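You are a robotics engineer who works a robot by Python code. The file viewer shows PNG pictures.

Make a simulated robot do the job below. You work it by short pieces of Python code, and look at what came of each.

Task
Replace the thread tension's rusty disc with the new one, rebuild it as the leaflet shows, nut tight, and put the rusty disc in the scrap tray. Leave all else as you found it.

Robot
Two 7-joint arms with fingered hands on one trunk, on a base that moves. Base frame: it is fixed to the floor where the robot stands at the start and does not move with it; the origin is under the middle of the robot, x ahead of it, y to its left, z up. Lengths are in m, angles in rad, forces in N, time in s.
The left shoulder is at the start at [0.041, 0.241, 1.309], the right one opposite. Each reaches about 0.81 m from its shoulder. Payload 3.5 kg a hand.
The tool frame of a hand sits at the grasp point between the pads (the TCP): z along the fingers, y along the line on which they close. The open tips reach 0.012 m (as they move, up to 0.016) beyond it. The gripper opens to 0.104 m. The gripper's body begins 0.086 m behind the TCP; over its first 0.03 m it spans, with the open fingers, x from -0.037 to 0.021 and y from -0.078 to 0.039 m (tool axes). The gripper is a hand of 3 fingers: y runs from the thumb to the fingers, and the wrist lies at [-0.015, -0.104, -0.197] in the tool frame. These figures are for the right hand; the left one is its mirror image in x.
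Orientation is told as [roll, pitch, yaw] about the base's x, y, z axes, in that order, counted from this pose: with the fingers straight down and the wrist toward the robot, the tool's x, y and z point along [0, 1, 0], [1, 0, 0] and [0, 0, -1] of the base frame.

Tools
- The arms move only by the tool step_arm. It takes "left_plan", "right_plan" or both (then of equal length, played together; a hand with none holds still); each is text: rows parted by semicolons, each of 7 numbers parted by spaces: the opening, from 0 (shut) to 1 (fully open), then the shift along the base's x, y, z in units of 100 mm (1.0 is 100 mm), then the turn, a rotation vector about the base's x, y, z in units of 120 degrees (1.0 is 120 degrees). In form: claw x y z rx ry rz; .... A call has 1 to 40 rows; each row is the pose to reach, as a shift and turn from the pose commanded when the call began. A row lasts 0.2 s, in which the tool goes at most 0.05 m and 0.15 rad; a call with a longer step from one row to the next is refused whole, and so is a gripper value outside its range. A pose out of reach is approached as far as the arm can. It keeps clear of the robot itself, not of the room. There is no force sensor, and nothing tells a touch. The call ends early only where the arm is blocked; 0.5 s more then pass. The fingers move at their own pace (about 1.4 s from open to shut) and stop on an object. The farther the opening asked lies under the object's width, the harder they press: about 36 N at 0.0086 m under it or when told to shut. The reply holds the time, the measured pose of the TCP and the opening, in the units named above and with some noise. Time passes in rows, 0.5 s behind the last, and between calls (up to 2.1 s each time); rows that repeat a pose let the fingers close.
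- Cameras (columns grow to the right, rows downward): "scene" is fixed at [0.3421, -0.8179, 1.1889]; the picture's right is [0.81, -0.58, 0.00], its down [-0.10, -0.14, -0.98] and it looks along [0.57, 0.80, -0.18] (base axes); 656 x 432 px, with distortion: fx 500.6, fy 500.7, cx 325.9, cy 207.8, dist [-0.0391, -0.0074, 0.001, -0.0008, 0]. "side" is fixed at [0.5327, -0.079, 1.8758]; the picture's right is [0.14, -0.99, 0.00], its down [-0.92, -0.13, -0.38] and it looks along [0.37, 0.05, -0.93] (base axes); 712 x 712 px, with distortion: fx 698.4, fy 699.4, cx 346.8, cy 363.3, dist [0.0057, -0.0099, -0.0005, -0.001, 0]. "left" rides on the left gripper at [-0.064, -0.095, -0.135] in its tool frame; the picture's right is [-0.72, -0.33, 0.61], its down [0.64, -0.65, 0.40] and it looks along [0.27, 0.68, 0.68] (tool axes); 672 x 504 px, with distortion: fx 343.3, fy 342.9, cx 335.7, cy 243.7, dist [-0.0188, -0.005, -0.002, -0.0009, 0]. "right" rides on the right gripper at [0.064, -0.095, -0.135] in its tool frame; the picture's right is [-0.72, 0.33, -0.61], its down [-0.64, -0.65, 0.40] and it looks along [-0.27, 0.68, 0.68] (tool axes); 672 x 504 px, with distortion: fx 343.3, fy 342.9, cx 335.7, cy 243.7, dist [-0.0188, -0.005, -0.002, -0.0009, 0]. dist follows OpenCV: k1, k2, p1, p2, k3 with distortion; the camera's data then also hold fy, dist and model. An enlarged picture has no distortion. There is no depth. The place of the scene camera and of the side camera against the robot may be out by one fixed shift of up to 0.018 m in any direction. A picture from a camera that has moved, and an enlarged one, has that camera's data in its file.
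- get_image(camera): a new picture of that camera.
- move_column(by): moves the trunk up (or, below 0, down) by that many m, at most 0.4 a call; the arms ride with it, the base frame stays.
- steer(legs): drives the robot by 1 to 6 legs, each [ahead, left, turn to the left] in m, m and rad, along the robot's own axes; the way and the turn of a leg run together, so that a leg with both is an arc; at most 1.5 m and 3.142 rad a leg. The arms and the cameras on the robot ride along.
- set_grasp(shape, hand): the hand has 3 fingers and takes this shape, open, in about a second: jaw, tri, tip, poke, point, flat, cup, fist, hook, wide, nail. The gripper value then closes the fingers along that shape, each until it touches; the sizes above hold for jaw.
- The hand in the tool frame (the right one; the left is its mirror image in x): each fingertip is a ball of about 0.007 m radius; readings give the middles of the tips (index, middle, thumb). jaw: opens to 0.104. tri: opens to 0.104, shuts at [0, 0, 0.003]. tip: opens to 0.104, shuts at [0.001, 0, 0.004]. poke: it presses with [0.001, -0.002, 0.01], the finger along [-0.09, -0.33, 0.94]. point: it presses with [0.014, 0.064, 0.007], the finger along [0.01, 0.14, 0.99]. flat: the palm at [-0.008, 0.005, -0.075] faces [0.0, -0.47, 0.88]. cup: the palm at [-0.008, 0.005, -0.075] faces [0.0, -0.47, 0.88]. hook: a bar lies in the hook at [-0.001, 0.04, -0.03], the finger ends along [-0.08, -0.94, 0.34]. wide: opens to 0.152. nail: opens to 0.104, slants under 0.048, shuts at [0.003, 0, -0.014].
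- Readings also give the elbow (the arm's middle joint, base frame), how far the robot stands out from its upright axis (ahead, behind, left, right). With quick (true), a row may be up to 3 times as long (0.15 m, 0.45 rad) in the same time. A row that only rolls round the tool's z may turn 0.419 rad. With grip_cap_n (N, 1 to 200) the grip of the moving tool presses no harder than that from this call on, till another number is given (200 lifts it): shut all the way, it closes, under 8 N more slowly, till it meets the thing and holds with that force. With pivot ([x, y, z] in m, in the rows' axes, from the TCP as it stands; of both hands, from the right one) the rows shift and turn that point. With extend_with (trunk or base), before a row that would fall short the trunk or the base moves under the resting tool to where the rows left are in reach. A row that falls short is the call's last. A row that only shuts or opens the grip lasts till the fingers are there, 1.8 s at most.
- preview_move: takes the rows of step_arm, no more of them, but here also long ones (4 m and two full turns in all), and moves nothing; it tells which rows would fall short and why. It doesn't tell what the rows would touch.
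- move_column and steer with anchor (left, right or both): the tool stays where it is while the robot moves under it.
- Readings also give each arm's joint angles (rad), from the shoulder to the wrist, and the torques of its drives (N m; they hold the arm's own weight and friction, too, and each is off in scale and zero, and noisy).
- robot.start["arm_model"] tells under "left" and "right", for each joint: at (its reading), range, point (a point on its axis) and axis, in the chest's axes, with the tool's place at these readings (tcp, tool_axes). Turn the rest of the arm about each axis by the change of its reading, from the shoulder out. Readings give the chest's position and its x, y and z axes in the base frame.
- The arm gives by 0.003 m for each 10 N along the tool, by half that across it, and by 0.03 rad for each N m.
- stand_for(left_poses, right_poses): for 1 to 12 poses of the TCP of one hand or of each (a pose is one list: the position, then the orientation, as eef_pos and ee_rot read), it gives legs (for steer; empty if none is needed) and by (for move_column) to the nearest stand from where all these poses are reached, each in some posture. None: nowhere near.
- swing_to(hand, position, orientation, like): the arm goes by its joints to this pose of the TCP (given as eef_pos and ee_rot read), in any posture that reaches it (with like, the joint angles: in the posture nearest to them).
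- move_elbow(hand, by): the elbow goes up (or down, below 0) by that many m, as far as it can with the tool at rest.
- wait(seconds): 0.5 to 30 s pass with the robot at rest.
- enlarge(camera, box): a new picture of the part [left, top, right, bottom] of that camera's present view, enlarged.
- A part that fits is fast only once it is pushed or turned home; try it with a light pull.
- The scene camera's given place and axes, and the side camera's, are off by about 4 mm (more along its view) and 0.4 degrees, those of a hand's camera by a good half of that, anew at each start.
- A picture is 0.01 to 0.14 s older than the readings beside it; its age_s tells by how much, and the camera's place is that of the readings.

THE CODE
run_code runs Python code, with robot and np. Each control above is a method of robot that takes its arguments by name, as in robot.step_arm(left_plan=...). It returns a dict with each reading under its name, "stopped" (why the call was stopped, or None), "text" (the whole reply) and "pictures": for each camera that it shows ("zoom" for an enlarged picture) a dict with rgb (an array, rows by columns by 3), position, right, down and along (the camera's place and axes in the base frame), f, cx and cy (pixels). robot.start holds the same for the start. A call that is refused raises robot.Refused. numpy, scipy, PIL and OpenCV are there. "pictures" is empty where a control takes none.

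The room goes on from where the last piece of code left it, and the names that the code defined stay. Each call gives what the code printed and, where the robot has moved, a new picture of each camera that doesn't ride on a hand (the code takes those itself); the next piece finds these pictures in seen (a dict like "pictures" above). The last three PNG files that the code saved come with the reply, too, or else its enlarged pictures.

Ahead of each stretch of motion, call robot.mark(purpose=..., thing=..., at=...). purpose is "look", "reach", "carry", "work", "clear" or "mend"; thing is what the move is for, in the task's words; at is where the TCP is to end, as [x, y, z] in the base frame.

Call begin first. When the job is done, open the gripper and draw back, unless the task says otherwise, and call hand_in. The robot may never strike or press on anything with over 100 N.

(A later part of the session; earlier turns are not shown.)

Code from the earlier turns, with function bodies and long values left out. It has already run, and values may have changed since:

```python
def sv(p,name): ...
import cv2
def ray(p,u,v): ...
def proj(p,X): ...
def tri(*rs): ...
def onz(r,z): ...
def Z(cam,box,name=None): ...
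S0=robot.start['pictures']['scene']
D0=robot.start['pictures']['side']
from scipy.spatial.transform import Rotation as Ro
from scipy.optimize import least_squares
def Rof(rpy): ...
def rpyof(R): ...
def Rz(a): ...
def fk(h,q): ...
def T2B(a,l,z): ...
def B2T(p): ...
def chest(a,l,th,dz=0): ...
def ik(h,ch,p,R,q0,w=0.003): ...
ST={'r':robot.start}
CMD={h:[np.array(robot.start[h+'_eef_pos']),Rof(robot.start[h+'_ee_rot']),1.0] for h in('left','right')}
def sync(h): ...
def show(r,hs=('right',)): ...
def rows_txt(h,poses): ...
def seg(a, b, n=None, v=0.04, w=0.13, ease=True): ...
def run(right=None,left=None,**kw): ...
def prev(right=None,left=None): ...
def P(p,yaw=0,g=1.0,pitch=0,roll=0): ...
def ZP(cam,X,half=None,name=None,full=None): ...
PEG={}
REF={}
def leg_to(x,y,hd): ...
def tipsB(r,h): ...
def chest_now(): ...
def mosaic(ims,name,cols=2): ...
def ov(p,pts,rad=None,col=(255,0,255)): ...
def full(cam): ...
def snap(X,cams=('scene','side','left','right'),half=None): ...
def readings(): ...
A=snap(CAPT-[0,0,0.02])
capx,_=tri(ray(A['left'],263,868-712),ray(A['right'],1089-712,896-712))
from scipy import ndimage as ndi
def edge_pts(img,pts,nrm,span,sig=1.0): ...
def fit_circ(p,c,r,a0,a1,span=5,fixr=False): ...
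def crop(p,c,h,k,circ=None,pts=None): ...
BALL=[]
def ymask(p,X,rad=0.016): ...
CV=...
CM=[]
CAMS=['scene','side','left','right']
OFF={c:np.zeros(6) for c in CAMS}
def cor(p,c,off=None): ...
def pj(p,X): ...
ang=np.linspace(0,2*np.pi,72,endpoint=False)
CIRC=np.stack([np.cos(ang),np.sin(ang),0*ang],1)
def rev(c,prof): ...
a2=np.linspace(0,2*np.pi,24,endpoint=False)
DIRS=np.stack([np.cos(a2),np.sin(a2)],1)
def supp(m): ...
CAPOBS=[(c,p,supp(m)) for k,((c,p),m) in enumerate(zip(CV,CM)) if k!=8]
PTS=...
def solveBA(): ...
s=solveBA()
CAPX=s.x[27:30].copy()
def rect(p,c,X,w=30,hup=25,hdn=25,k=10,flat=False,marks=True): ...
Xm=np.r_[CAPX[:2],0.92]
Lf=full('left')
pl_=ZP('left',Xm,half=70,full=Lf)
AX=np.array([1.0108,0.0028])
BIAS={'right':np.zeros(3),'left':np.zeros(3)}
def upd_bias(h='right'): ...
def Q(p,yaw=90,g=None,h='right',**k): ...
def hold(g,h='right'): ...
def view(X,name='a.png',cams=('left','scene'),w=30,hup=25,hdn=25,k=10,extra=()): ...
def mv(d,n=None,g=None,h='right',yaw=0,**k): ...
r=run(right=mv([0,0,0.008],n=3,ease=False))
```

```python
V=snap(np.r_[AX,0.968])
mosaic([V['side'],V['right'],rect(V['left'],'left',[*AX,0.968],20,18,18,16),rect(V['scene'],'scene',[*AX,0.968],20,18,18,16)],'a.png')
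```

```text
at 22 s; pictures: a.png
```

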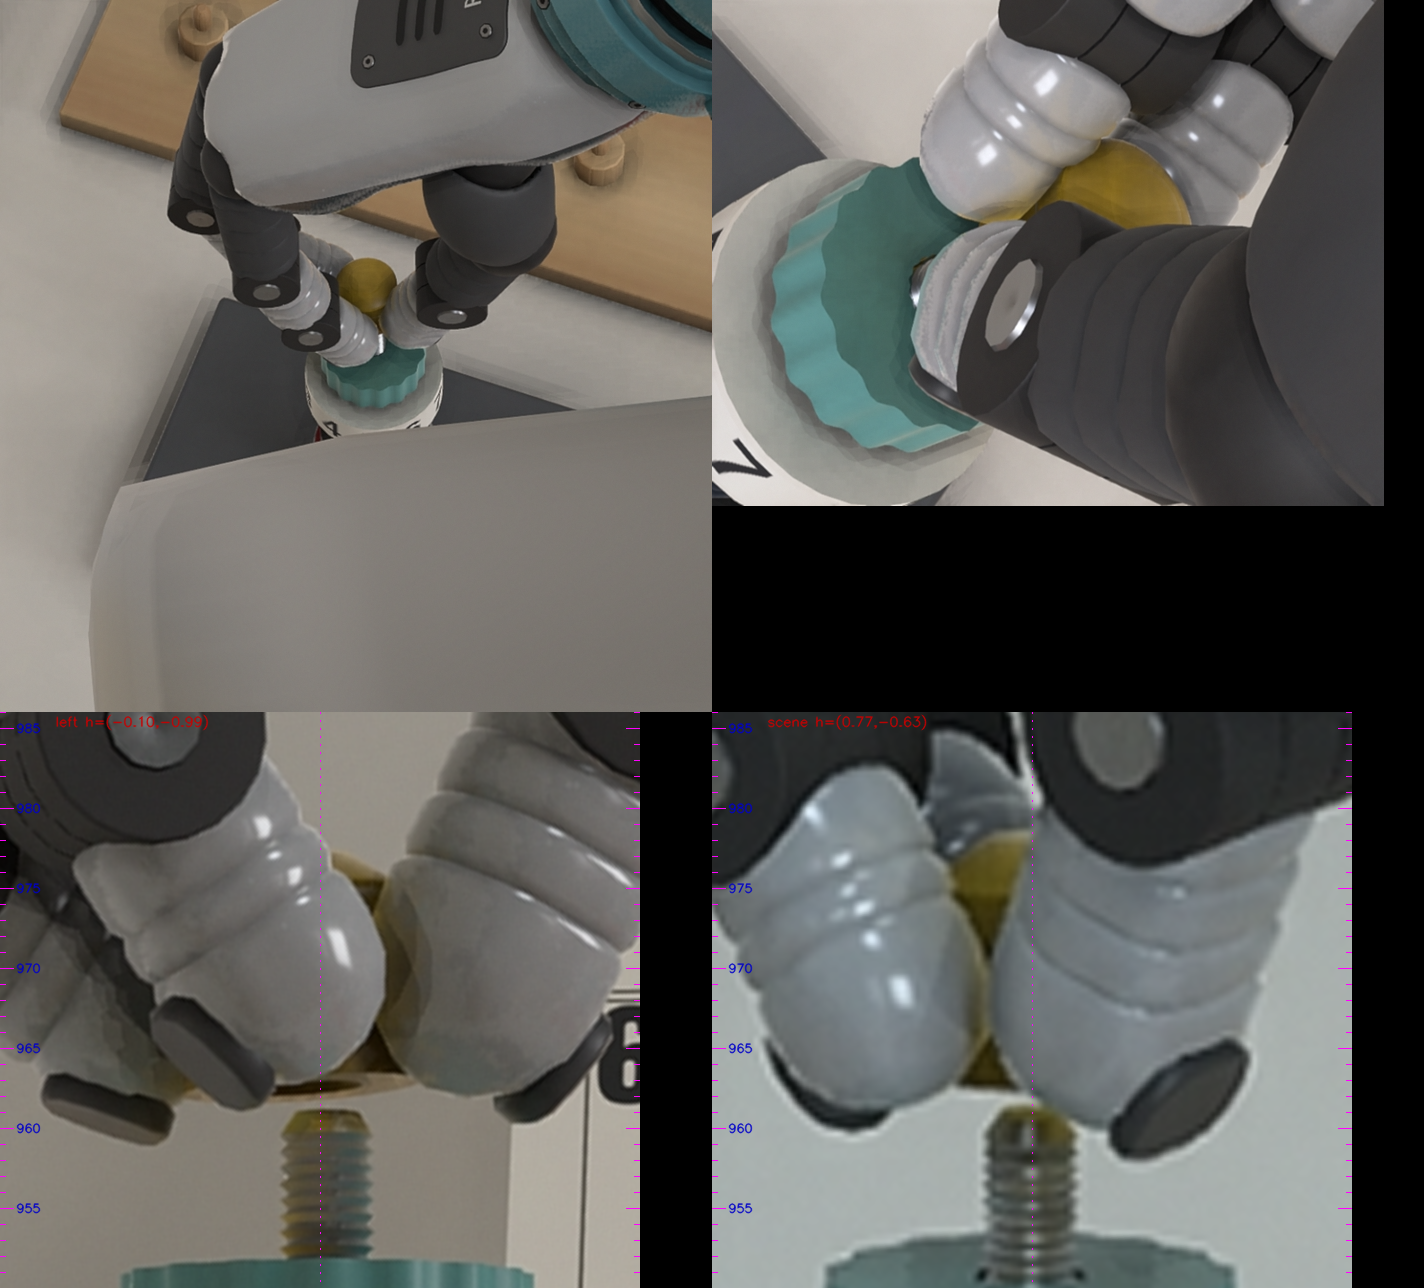

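```python
n1=np.array([1.1466,0.071,0.873]);du=(np.array([1.1242,-0.0422,0.873])-n1)/2;df=np.array([0.069,-0.014,0])
du=du/np.linalg.norm(du)*0.058
for i in range(6):
    PEG['n%d'%(i+1)]=n1+du*i;PEG['f%d'%(i+1)]=n1+du*i+df
def ovrev(p,c,X,prof,col=(255,0,255),k=1,half=None):
    q=cor(p,c);u=pj(q,X)[0]
    if half is None: half=min(p['rgb'].shape[:2])/2
    im=crop(p,u,half,k)
    for r_,z in prof:
        pts=(pj(q,rev(X,[(r_,z)]))-u+half)*k
        for t in pts[::2]: cv2.circle(im,(int(t[0]*16),int(t[1]*16)),12,col,-1,cv2.LINE_AA,4)
    return im
PEGPROF=[(0.001,0),(0.0023,-0.002),(0.0023,-0.008),(0.0067,-0.008),(0.0067,-0.017)]
ks=['n2','n4','n6','f3','f6']
mosaic([ovrev(REF[k,'scene'],'scene',PEG[k],PEGPROF,k=3,half=55) for k in ks]+[ovrev(REF[k,'side'],'side',PEG[k],PEGPROF,k=3,half=55) for k in ks],'a.png',5)
```

```text
at 22 s; pictures: a.png
```

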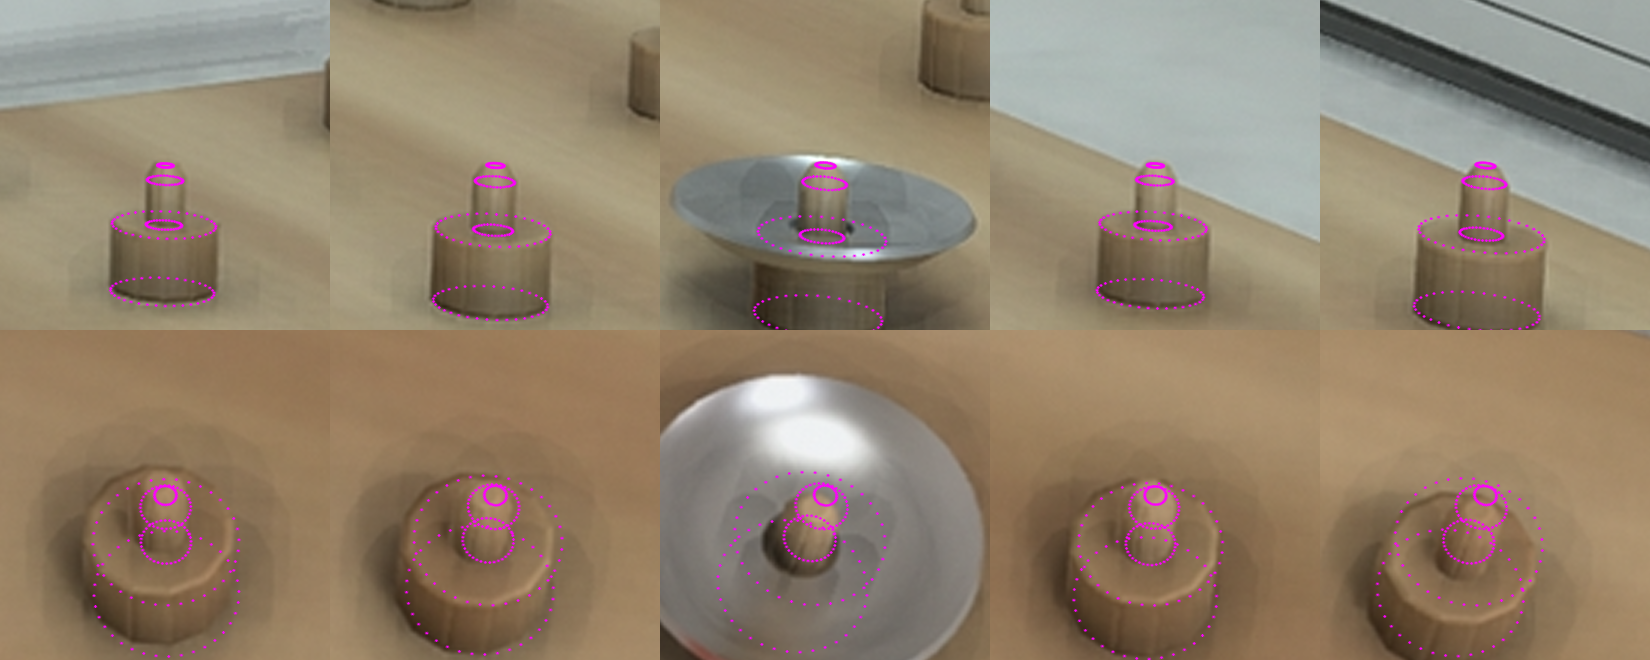

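```python
dside={'n2':(-5,-12),'n4':(-7,-4),'n6':(-4,4),'f3':(-5,-6),'f6':(-11,14)}
dsc={'n2':(0,-1),'n4':(0,-1),'n6':(0,-1),'f3':(0,-2),'f6':(-1,-1)}
obs={}
for k in dside:
    a=pj(cor(REF[k,'side'],'side'),PEG[k])[0]+np.array(dside[k])/3;b=pj(cor(REF[k,'scene'],'scene'),PEG[k])[0]+np.array(dsc[k])/3
    PTS['p'+k]=[('side',REF[k,'side'],*a),('scene',REF[k,'scene'],*b)]
    obs[k]=tri(ray(cor(REF[k,'side'],'side'),*a),ray(cor(REF[k,'scene'],'scene'),*b));print(k,obs[k],PEG[k])
Am=np.array([[1,int(k[1])-1,k[0]=='f'] for k in obs],float);sol=np.linalg.lstsq(Am,np.array([obs[k][0] for k in obs]),rcond=None)[0];print(sol)
for i in range(6):
    PEG['n%d'%(i+1)]=np.r_[(sol[0]+sol[1]*i)[:2],0.8732];PEG['f%d'%(i+1)]=np.r_[(sol[0]+sol[1]*i+sol[2])[:2],0.8732]
print(PEG)
# cap top centre from side + bottom from left/scene
q=cor(V['side'],'side');print('cap top from side',onz(ray(q,368,282),0.9765), 'left bottom h',(323-320)/16)
```

```text
n2 (array([1.1364, 0.0149, 0.8729]), [0.00023582602041266243, 0.00023582602041281146]) [1.1353 0.0141 0.873 ]
n4 (array([ 1.1133, -0.0991,  0.8728]), [0.00010274961940194295, 0.0001027496194017692]) [ 1.1128 -0.0997  0.873 ]
n6 (array([ 1.0901, -0.2133,  0.873 ]), [0.00026890951876910846, 0.00026890951876915693]) [ 1.0903 -0.2135  0.873 ]
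f3 (array([ 1.1936, -0.0563,  0.8731]), [1.1362413767424632e-05, 1.1362413767331525e-05]) [ 1.1931 -0.0568  0.873 ]
f6 (array([ 1.1585, -0.2271,  0.8728]), [0.0007521453133340425, 0.0007521453133341429]) [ 1.1593 -0.2275  0.873 ]
[[ 1.1481  0.0719  0.8729]
 [-0.0116 -0.057  -0.    ]
 [ 0.0686 -0.014   0.    ]]
{'n1': array([1.1481, 0.0719, 0.8732]), 'f1': array([1.2167, 0.0579, 0.8732]), 'n2': array([1.1365, 0.0148, 0.8732]), 'f2': array([1.2051, 0.0008, 0.8732]), 'n3': array([ 1.1249, -0.0422,  0.8732]), 'f3': array([ 1.1935, -0.0562,  0.8732]), 'n4': array([ 1.1133, -0.0992,  0.8732]), 'f4': array([ 1.1819, -0.1132,  0.8732]), 'n5': array([ 1.1016, -0.1562,  0.8732]), 'f5': array([ 1.1703, -0.1702,  0.8732]), 'n6': array([ 1.09  , -0.2132,  0.8732]), 'f6': array([ 1.1586, -0.2272,  0.8732])}
cap top from side [1.0137 0.0042 0.9765] left bottom h 0.1875
at 22 s; pictures: none, as the robot has not moved
```

```python
Sc,Dc=cor(S0,'scene'),cor(D0,'side')
for n,a,b in[('rod1',(537,255),(573,244)),('rod2',(556,262),(600,252)),('tall',(628,241),(699,254)),('leafletBR',(590,312),(629,263)),('leafletTL',(503,146),(428,2)),('leafletBL',(449,257),(386,190))]:
    X,e=tri(ray(Sc,*a),ray(Dc,*b));print(n,X,B2T(X),np.round(e[0],4))
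print({k:B2T(v) for k,v in PEG.items()})
def spline(wps,v=0.035,w=0.13,n=None):
    # smooth path through via points (corners rounded), wps: list of [p,R,g]
    pts=np.array([x[0] for x in wps]);R0=wps[0][1]
    rv=np.array([Ro.from_matrix(x[1]@R0.T).as_rotvec() for x in wps]);gs=np.array([x[2] for x in wps])
    Y=np.c_[pts,rv,gs]
    for _ in range(3):
        new=[Y[0]]
        for i in range(len(Y)-1):
            if i>0: new.append(0.75*Y[i]+0.25*Y[i+1])
            if i<len(Y)-2: new.append(0.25*Y[i]+0.75*Y[i+1])
        new.append(Y[-1]);Y=np.array(new)
    d=np.maximum(np.linalg.norm(np.diff(Y[:,:3],axis=0),axis=1)/v,np.linalg.norm(np.diff(Y[:,3:6],axis=0),axis=1)/w)+1e-9
    s=np.r_[0,np.cumsum(d)]
    if n is None: n=int(np.ceil(s[-1]+1.5))
    inc=np.ones(n)
    if n>4: inc[0]=inc[-1]=0.4;inc[1]=inc[-2]=0.85
    elif n>2: inc[0]=inc[-1]=0.5
    t=np.cumsum(inc)/inc.sum()*s[-1]
    Yi=np.stack([np.interp(t,s,Y[:,j]) for j in range(7)],1)
    return [[y[:3],Ro.from_rotvec(y[3:6]).as_matrix()@R0,float(np.clip(y[6],0,1))] for y in Yi]
def tcp(h='right'): return np.array(ST['r'][h+'_eef_pos'])
def yawnow(h='right'): return np.degrees(rpyof(CMD[h][1])[2])
upd_bias();print(BIAS)
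inh=Rz(-np.pi/2)@np.array([0.0040,0.0017,-0.0097])   # part's hole (bottom) from TCP, at yaw 0
def at_part(X,yaw,inh,g=None): return Q(np.array(X)-Rz(np.radians(yaw))@inh,yaw,g)
tg=at_part(PEG['n2']+[0,0,0.004],80,inh)
path=spline([CMD['right'],mv([0,0,0.03],n=1)[0],[tg[0]+[0,0,0.07],tg[1],tg[2]],tg])
print(len(path),prev(right=path))
```

```text
rod1 [ 1.1473 -0.3395  0.9402] [ 1.1917 -0.106   0.9402] 0.0021
rod2 [ 1.1395 -0.381   0.9385] [ 1.1924 -0.1482  0.9385] 0.0018
tall [ 1.1155 -0.502   1.0026] [ 1.1927 -0.2716  1.0026] 0.0039
leafletBR [ 1.165  -0.4439  0.8658] [ 1.2297 -0.2049  0.8658] 0.0074
leafletTL [ 1.4147 -0.0699  1.1146] [1.4006 0.2111 1.1146] 0.0009
leafletBL [ 1.2711 -0.0372  0.8476] [1.2534 0.2149 0.8476] 0.0003
{'n1': array([1.1113, 0.2974, 0.8732]), 'f1': array([1.1813, 0.2973, 0.8732]), 'n2': array([1.1111, 0.2392, 0.8732]), 'f2': array([1.1812, 0.2391, 0.8732]), 'n3': array([1.111 , 0.181 , 0.8732]), 'f3': array([1.1811, 0.1809, 0.8732]), 'n4': array([1.1109, 0.1229, 0.8732]), 'f4': array([1.1809, 0.1227, 0.8732]), 'n5': array([1.1108, 0.0647, 0.8732]), 'f5': array([1.1808, 0.0645, 0.8732]), 'n6': array([1.1107, 0.0065, 0.8732]), 'f6': array([1.1807, 0.0063, 0.8732])}
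{'right': array([0.0021, 0.0011, 0.002 ]), 'left': array([0., 0., 0.])}
8 every row is in reach
right fingertips at the last pose, as now bent (base frame): [[1.126, 0.02, 0.885], [1.145, 0.025, 0.885], [1.132, 0.005, 0.886]]
at 22 s; pictures: scene, side
```

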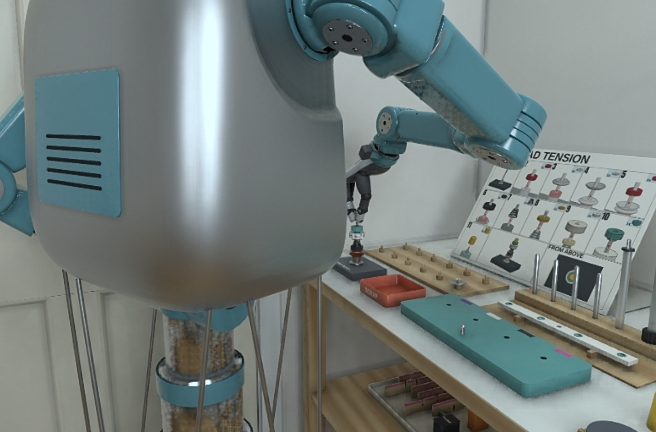

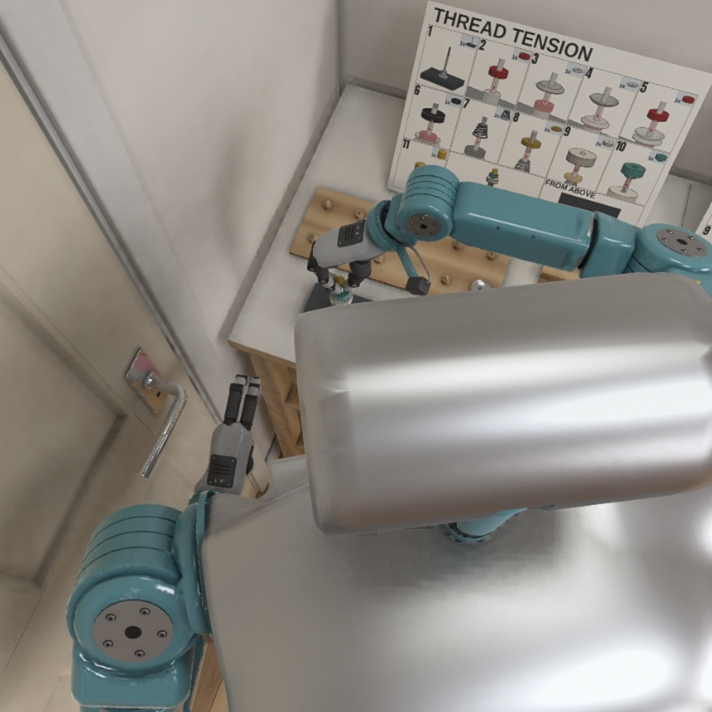

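```python
robot.mark(purpose='carry',thing='cap of the thread tension, to a peg',at=list(tg[0]-[0,0,0.012]))
r=run(right=path);show(r);print('err',tcp()-(tg[0]-BIAS['right']))
V=view(PEG['n2'],w=22,hup=22,hdn=14,k=14,extra=('side','right'))
```

```text
t 23.9 stopped None
right pos [1.1334, 0.0137, 0.8883] cmd [1.1344 0.015  0.8889] rot [-0.002, 0.004, 1.396] w 0.0067 
  tips [[0.0083, 0.005, 0.0032], [-0.0084, 0.0129, 0.0036], [-0.0001, -0.0095, 0.0029]] 
  q [1.073, 0.11, -1.208, 0.785, 1.34, -0.81, -0.621] tq [14.62, -1.04, 3.42, 3.2, 0.33, 0.66, 0.02] elbowT [ 0.992 -0.102  1.155]
err [ 0.0011 -0.0002  0.0014]
at 24 s; pictures: scene, side, a.png
```

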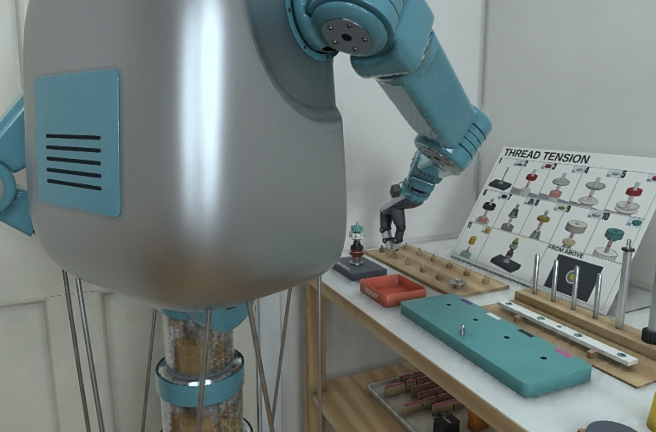

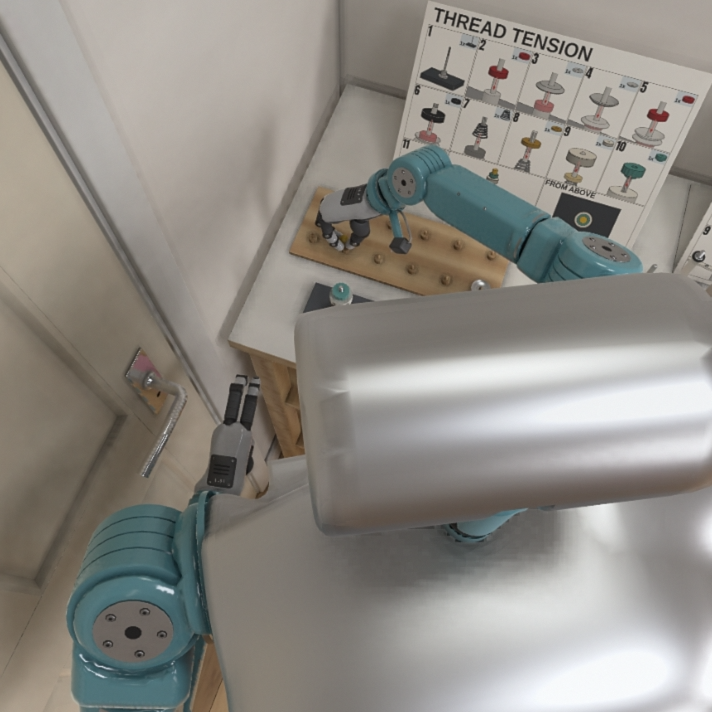

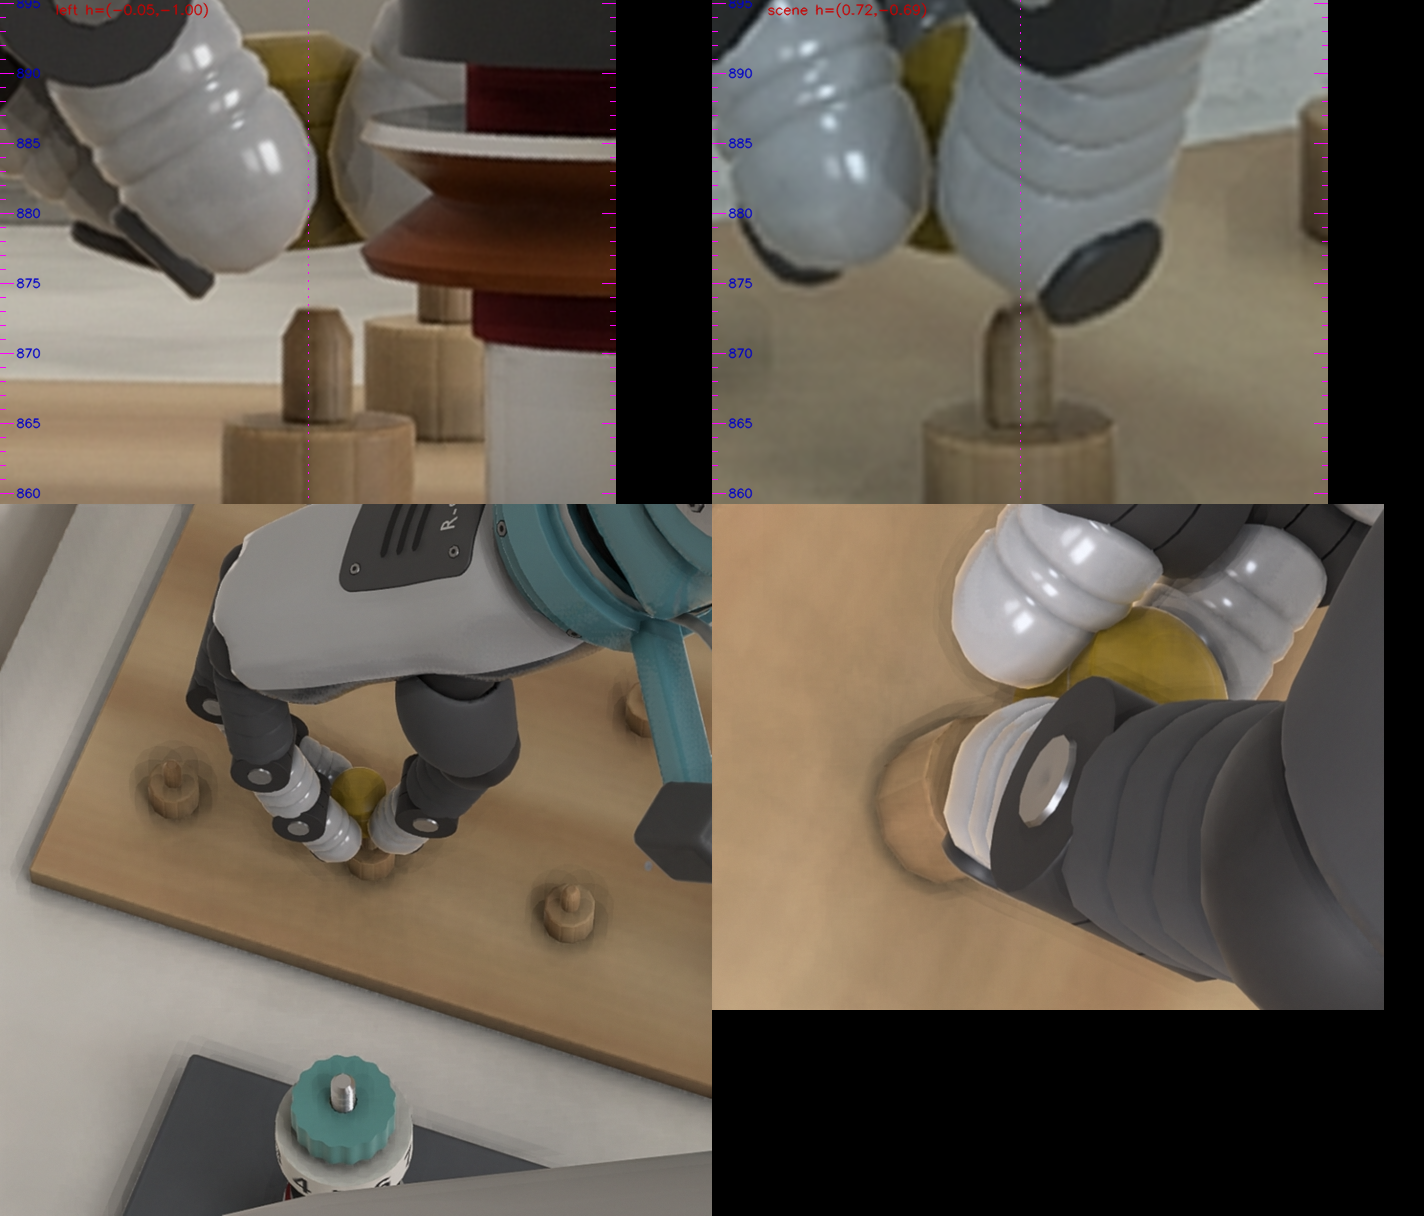

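```python
CAPPROF=[(0.004,0.0146),(0.0075,0.0123),(0.0075,0.0),(0.0075,0.009)]
def revt(c,prof,tilt=(0,0)):
    Rt=Ro.from_rotvec([-tilt[1],tilt[0],0]).as_matrix()
    return np.array(c)+rev([0,0,0],prof)@Rt.T
def ov4(V,X,prof,tilt=(0,0),name='a.png',mm=16,cams=('left','scene','side','right'),extra=None,size=560):
    ims=[]
    for c in cams:
        p=V[c];q=cor(p,c);Xc=np.array(X)+[0,0,np.mean([z for _,z in prof])];u=pj(q,Xc)[0];half=mm/1000*p['f']/((Xc-q['position'])@q['along']);k=size/2/half
        im=crop(p,u,half,k)
        for pts,col in[(revt(X,prof,tilt),(255,0,255))]+([(extra,(0,255,255))] if extra is not None else []):
            for t in ((pj(q,pts)-u+half)*k)[::2]: cv2.circle(im,(int(t[0]*16),int(t[1]*16)),16,col,-1,cv2.LINE_AA,4)
        ims.append(cv2.resize(im,(size,size)))
    mosaic(ims,name,2)
top=onz(ray(cor(V['side'],'side'),360,287),0.8925);print(top)
ov4(V,[top[0],top[1]-0.001,0.878],CAPPROF,(0,0.07),extra=rev(PEG['n2'],PEGPROF))
```

```text
[1.1353 0.0173 0.8925]
at 24 s; pictures: a.png
```

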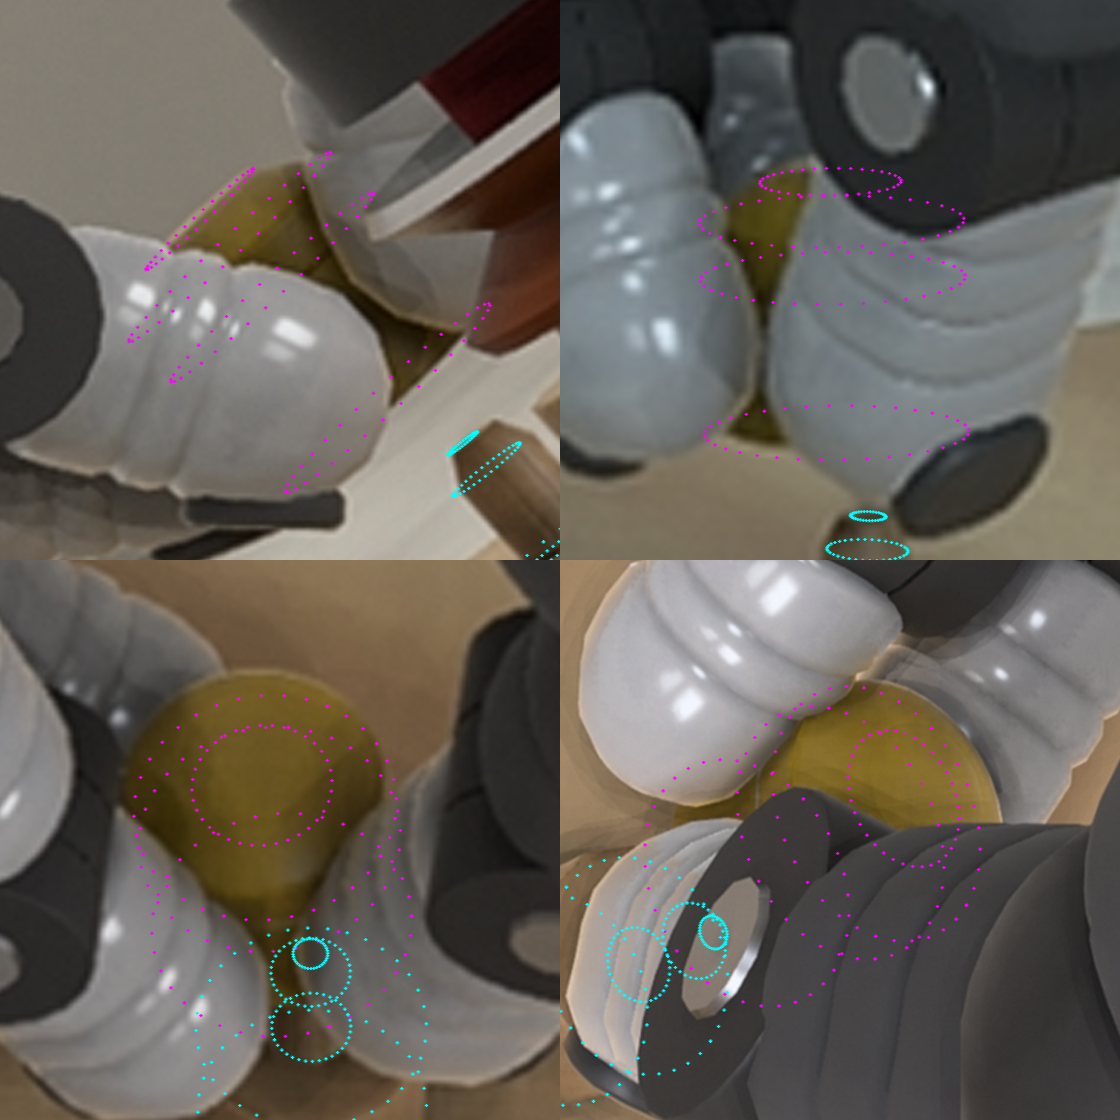

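```python
a=mv([-0.0004,-0.0011,-0.003],n=1);b=seg(a[-1],[a[-1][0]+[0,0,-0.0085],a[-1][1],0.0],n=2)
r=run(right=a+b);show(r)
V=view(PEG['n2'],w=22,hup=22,hdn=14,k=14)
```

```text
t 24.9 stopped None
right pos [1.1323, 0.011, 0.8778] cmd [1.134  0.0139 0.8774] rot [-0.002, 0.004, 1.398] w 0.0063 
  tips [[0.0083, 0.005, 0.0032], [-0.0084, 0.0119, 0.003], [-0.0005, -0.0097, 0.0033]] 
  q [1.058, 0.096, -1.199, 0.745, 1.349, -0.794, -0.661] tq [14.6, -0.69, 3.15, 3.07, 0.39, 0.71, -0.02] elbowT [ 0.991 -0.099  1.152]
at 25 s; pictures: scene, side, a.png
```

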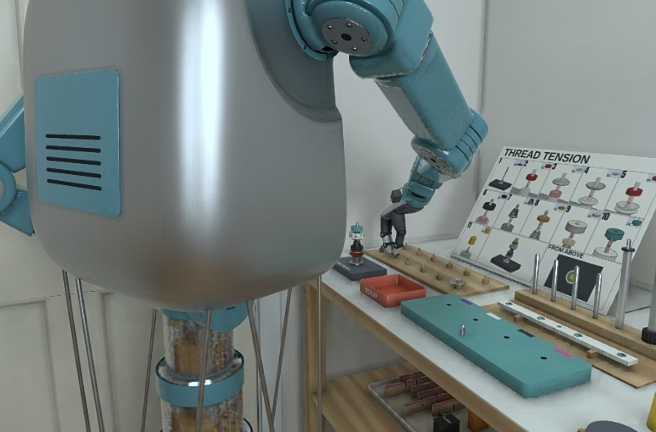

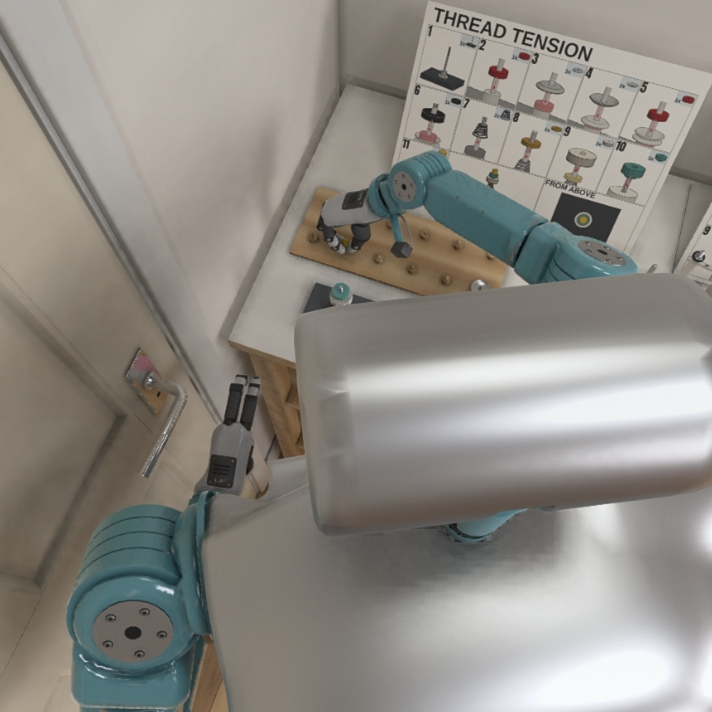

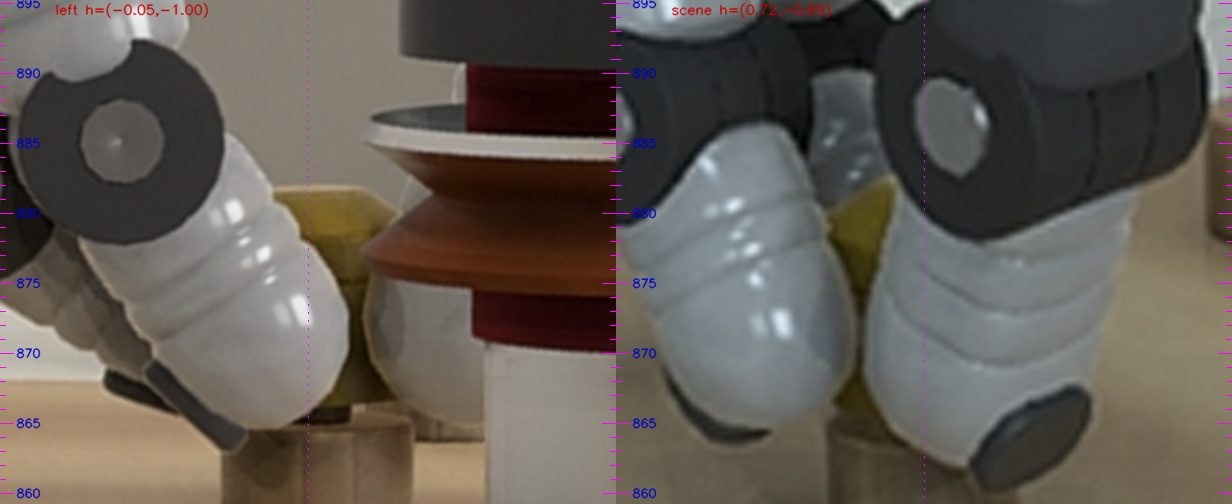

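```python
LOG=[]
def log(tag=''):
    r=ST['r'];e=(np.array(r['right_eef_pos'])-CMD['right'][0])*1000
    er=Ro.from_matrix(Rof(r['right_ee_rot'])@CMD['right'][1].T).as_rotvec()*1000
    LOG.append((tag,CMD['right'][0].copy(),yawnow(),e,r))
    print('%s t=%.1f pos %s yaw %.1f meas-cmd %s rot %s w %.1f tips %s tq %s'%(tag,r['clock'],r['right_eef_pos'],np.degrees(r['right_ee_rot'][2]),np.round(e,1),np.round(er,0),r['right_width']*1000,np.round(np.array(r['right_fingertips'])*1000,1).tolist(),r['right_joint torques']))
    assert not r['stopped']
robot.mark(purpose='clear',thing='cap on its peg',at=list(tcp()+[0,0,0.03]))
r=run(right=hold(0.27));log('open')
BIAS['right']=np.array([0.0013,0.0012,0.0015])
tg=Q([*AX,0.951],-12,0.38)
c0=CMD['right']
path=spline([c0,[c0[0]+[0,0,0.04],c0[1],0.27],Q([1.09,0.01,0.985],45,0.38),Q([*AX,1.0],-12,0.38),Q([*AX,0.985],-12,0.38)])
path+=seg(path[-1],tg,n=3)
robot.mark(purpose='reach',thing='nut',at=[*AX,0.951])
r=run(right=path);log('at nut');print(r['right_joint angles'],B2T(r['right_elbow']))
V=view([*AX,0.95],extra=('side','right'))
V2=view(PEG['n2'],w=22,hup=22,hdn=14,k=10,name='b.png')
```

```text
open t=26.3 pos [1.1326, 0.011, 0.8779] yaw 80.0 meas-cmd [-1.4 -2.9  0.5] rot [-4. -1. -0.] w 27.5 tips [[9.1, 20.8, 4.0], [-8.7, 21.1, 3.9], [0.1, -22.1, 2.6]] tq [14.81, -0.82, 3.13, 3.23, 0.39, 0.56, 0.02]
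at nut t=30.4 pos [1.0111, 0.0028, 0.9526] yaw -12.1 meas-cmd [-1.  -1.2  0.1] rot [-4.  6. -3.] w 38.6 tips [[9.5, 26.6, 3.8], [-9.3, 27.4, 4.0], [-0.5, -28.1, 3.2]] tq [11.73, -2.84, 3.68, 3.85, -0.44, 0.04, 0.04]
[0.929, -0.014, -1.3, 1.511, 0.195, -1.902, 1.721] [ 0.951  -0.0812  1.1185]
at 30 s; pictures: scene, side, a.png, b.png
```

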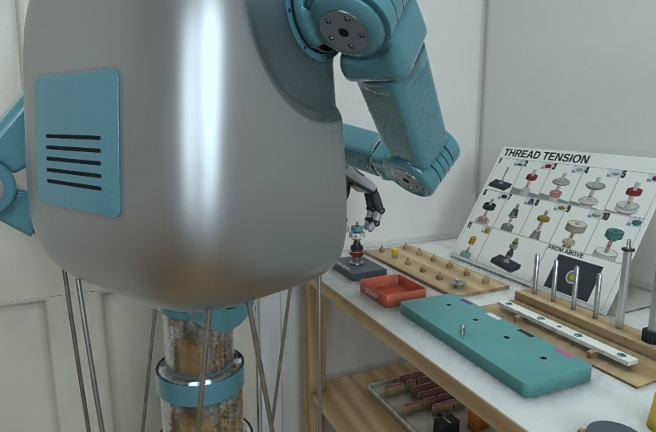

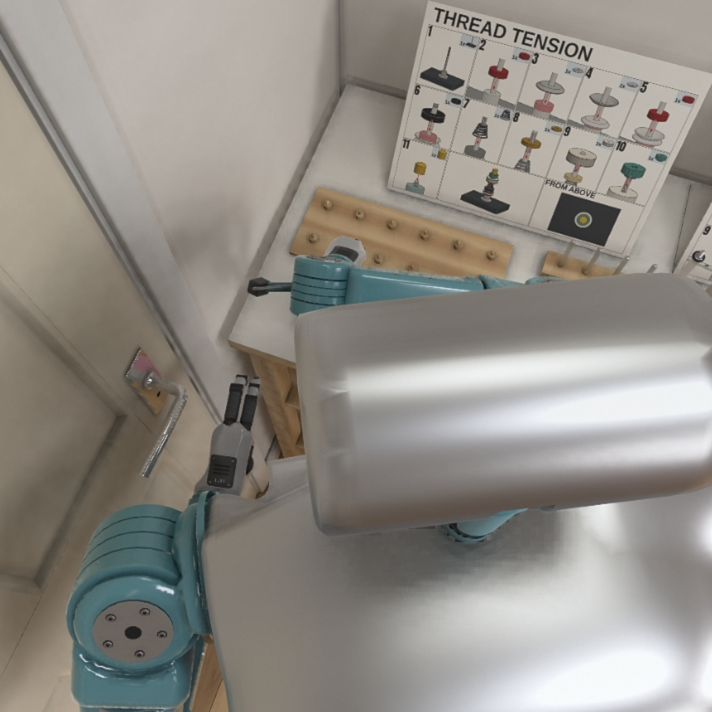

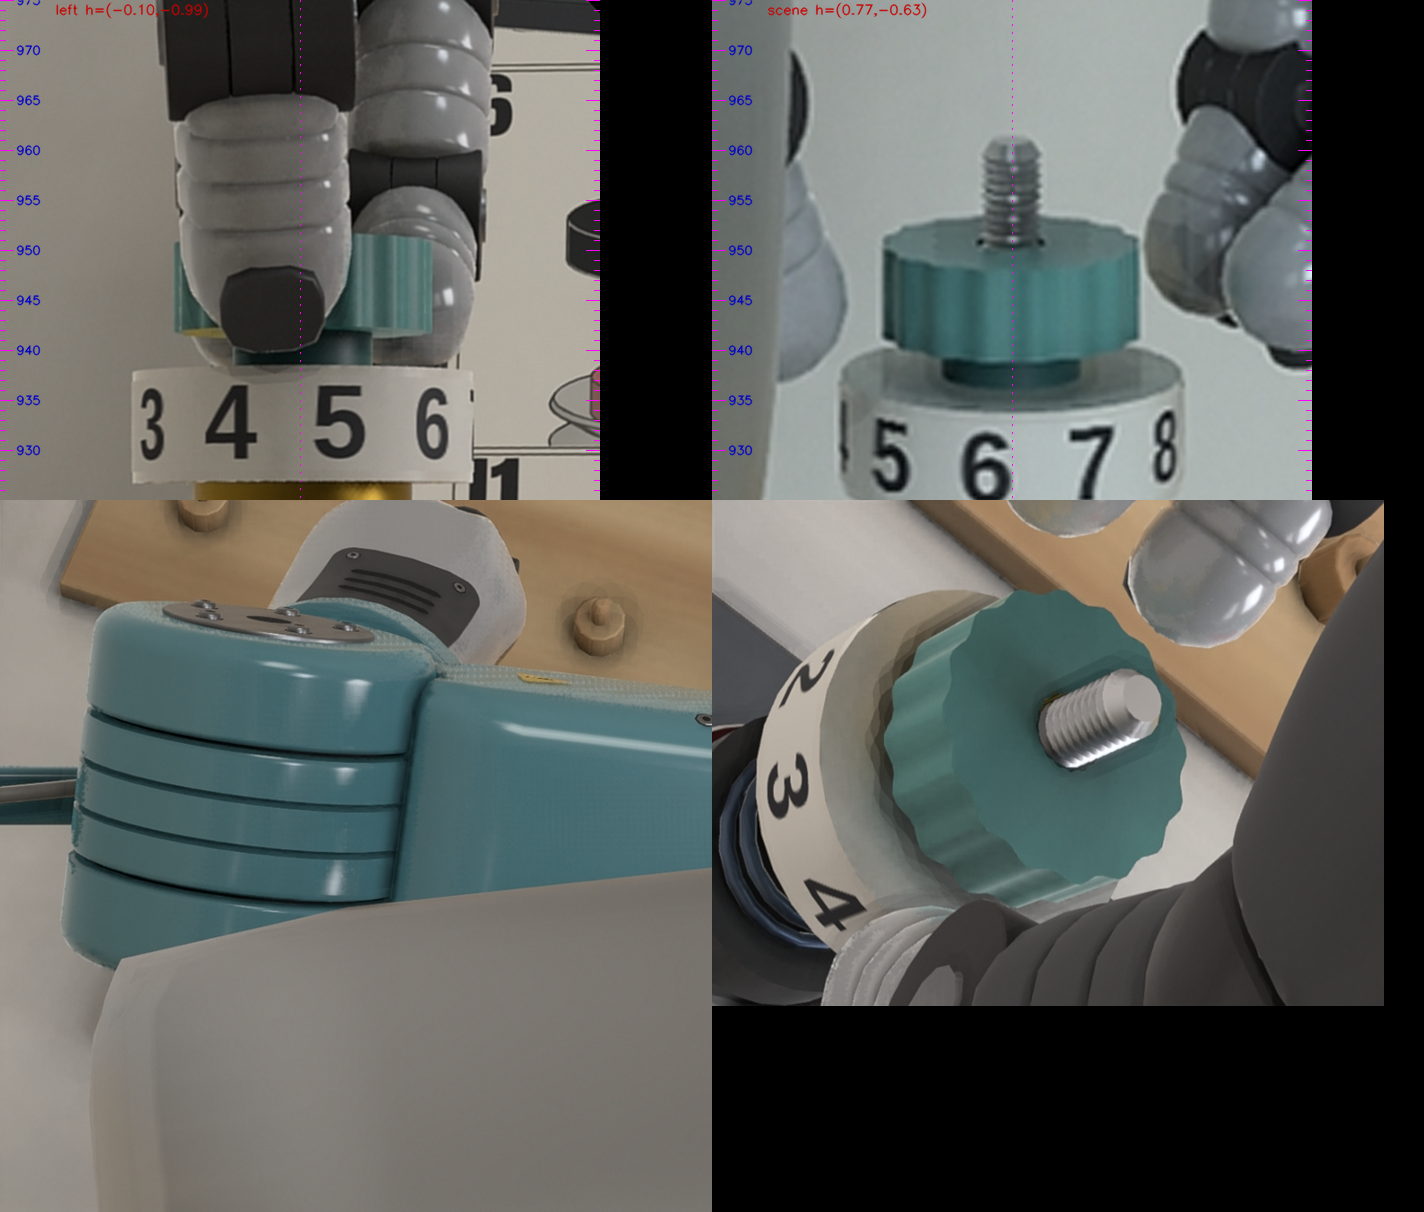

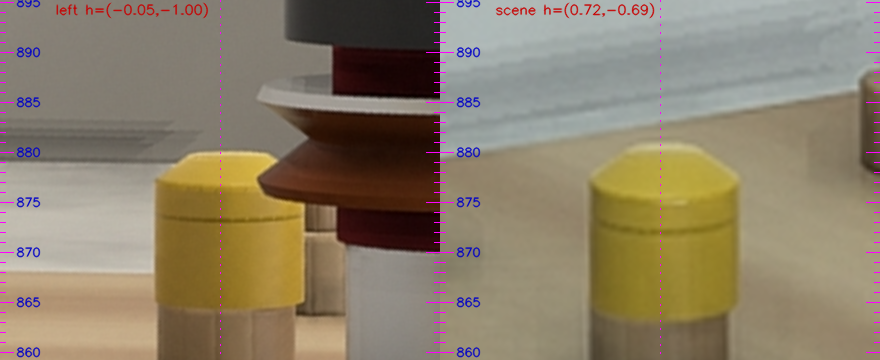

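```python
POSTPROF=[(0.002,0.961),(0.003,0.9597),(0.003,0.9515),(0.0128,0.9513),(0.0128,0.942),(0.017,0.938),(0.017,0.927)]
V['right']=ZP('right',np.r_[AX,0.955],full=full('right'),half=70)
q=cor(V['right'],'right');im=V['right']['rgb'].copy()
for t in pj(q,rev([*AX,0],POSTPROF))[::2]: cv2.circle(im,(int(t[0]*16),int(t[1]*16)),16,(255,0,255),-1,cv2.LINE_AA,4)
im2=ov({**q,'rgb':im},tipsB(ST['r'],'right'),0.007,(0,255,255))
mosaic([im2,ov(cor(V['scene'],'scene'),tipsB(ST['r'],'right'),0.007),ov(cor(V['left'],'left'),tipsB(ST['r'],'right'),0.007)],'a.png')
VN0=V
```

```text
at 30 s; pictures: a.png
```

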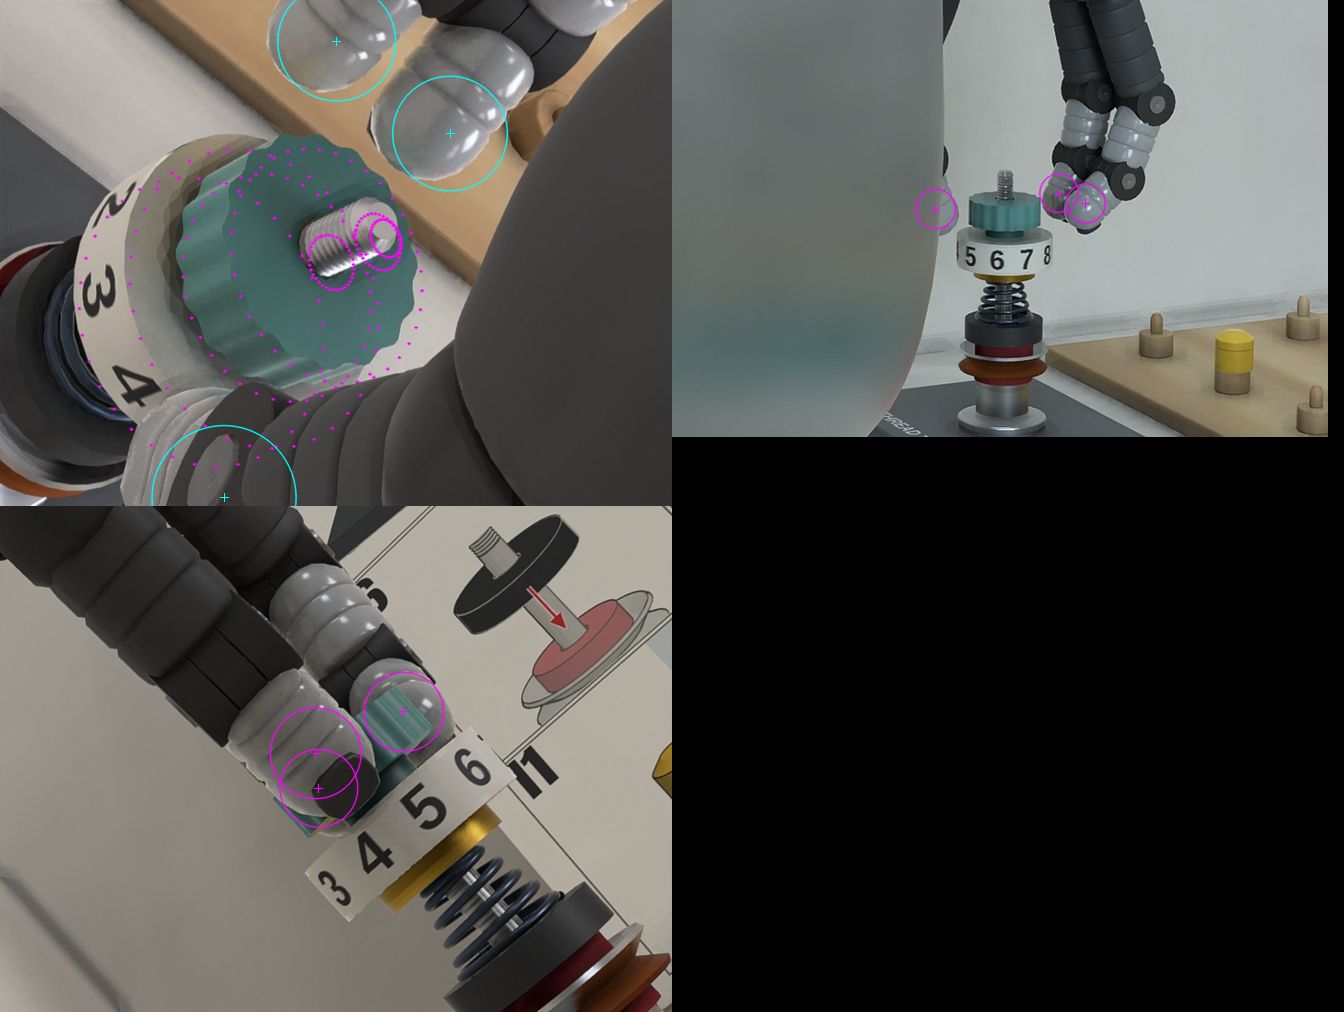

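```python
def unrect(p,c,X,px,py,w=30,hup=25,k=10):
    q=cor(p,c);X=np.array(X,float);d=X-q['position'];d[2]=0;d/=np.linalg.norm(d);h=np.array([d[1],-d[0],0])
    return pj(q,X+h*(px/k-w)/1000+np.array([0,0,1])*(hup-py/k)/1000)[0]
mosaic([crop(V['right'],(370,225),60,5)],'a.png',1)
Vs=snap(np.r_[AX,0.955],cams=('scene',))
tipS=pj(cor(V['scene'],'scene'),[*AX,0.961])[0]
mosaic([crop(V['right'],(370,225),60,5),crop(V['scene'],tipS,30,10)],'a.png',2)
print(tipS)
```

```text
[333.1273 170.3045]
at 30 s; pictures: a.png
```

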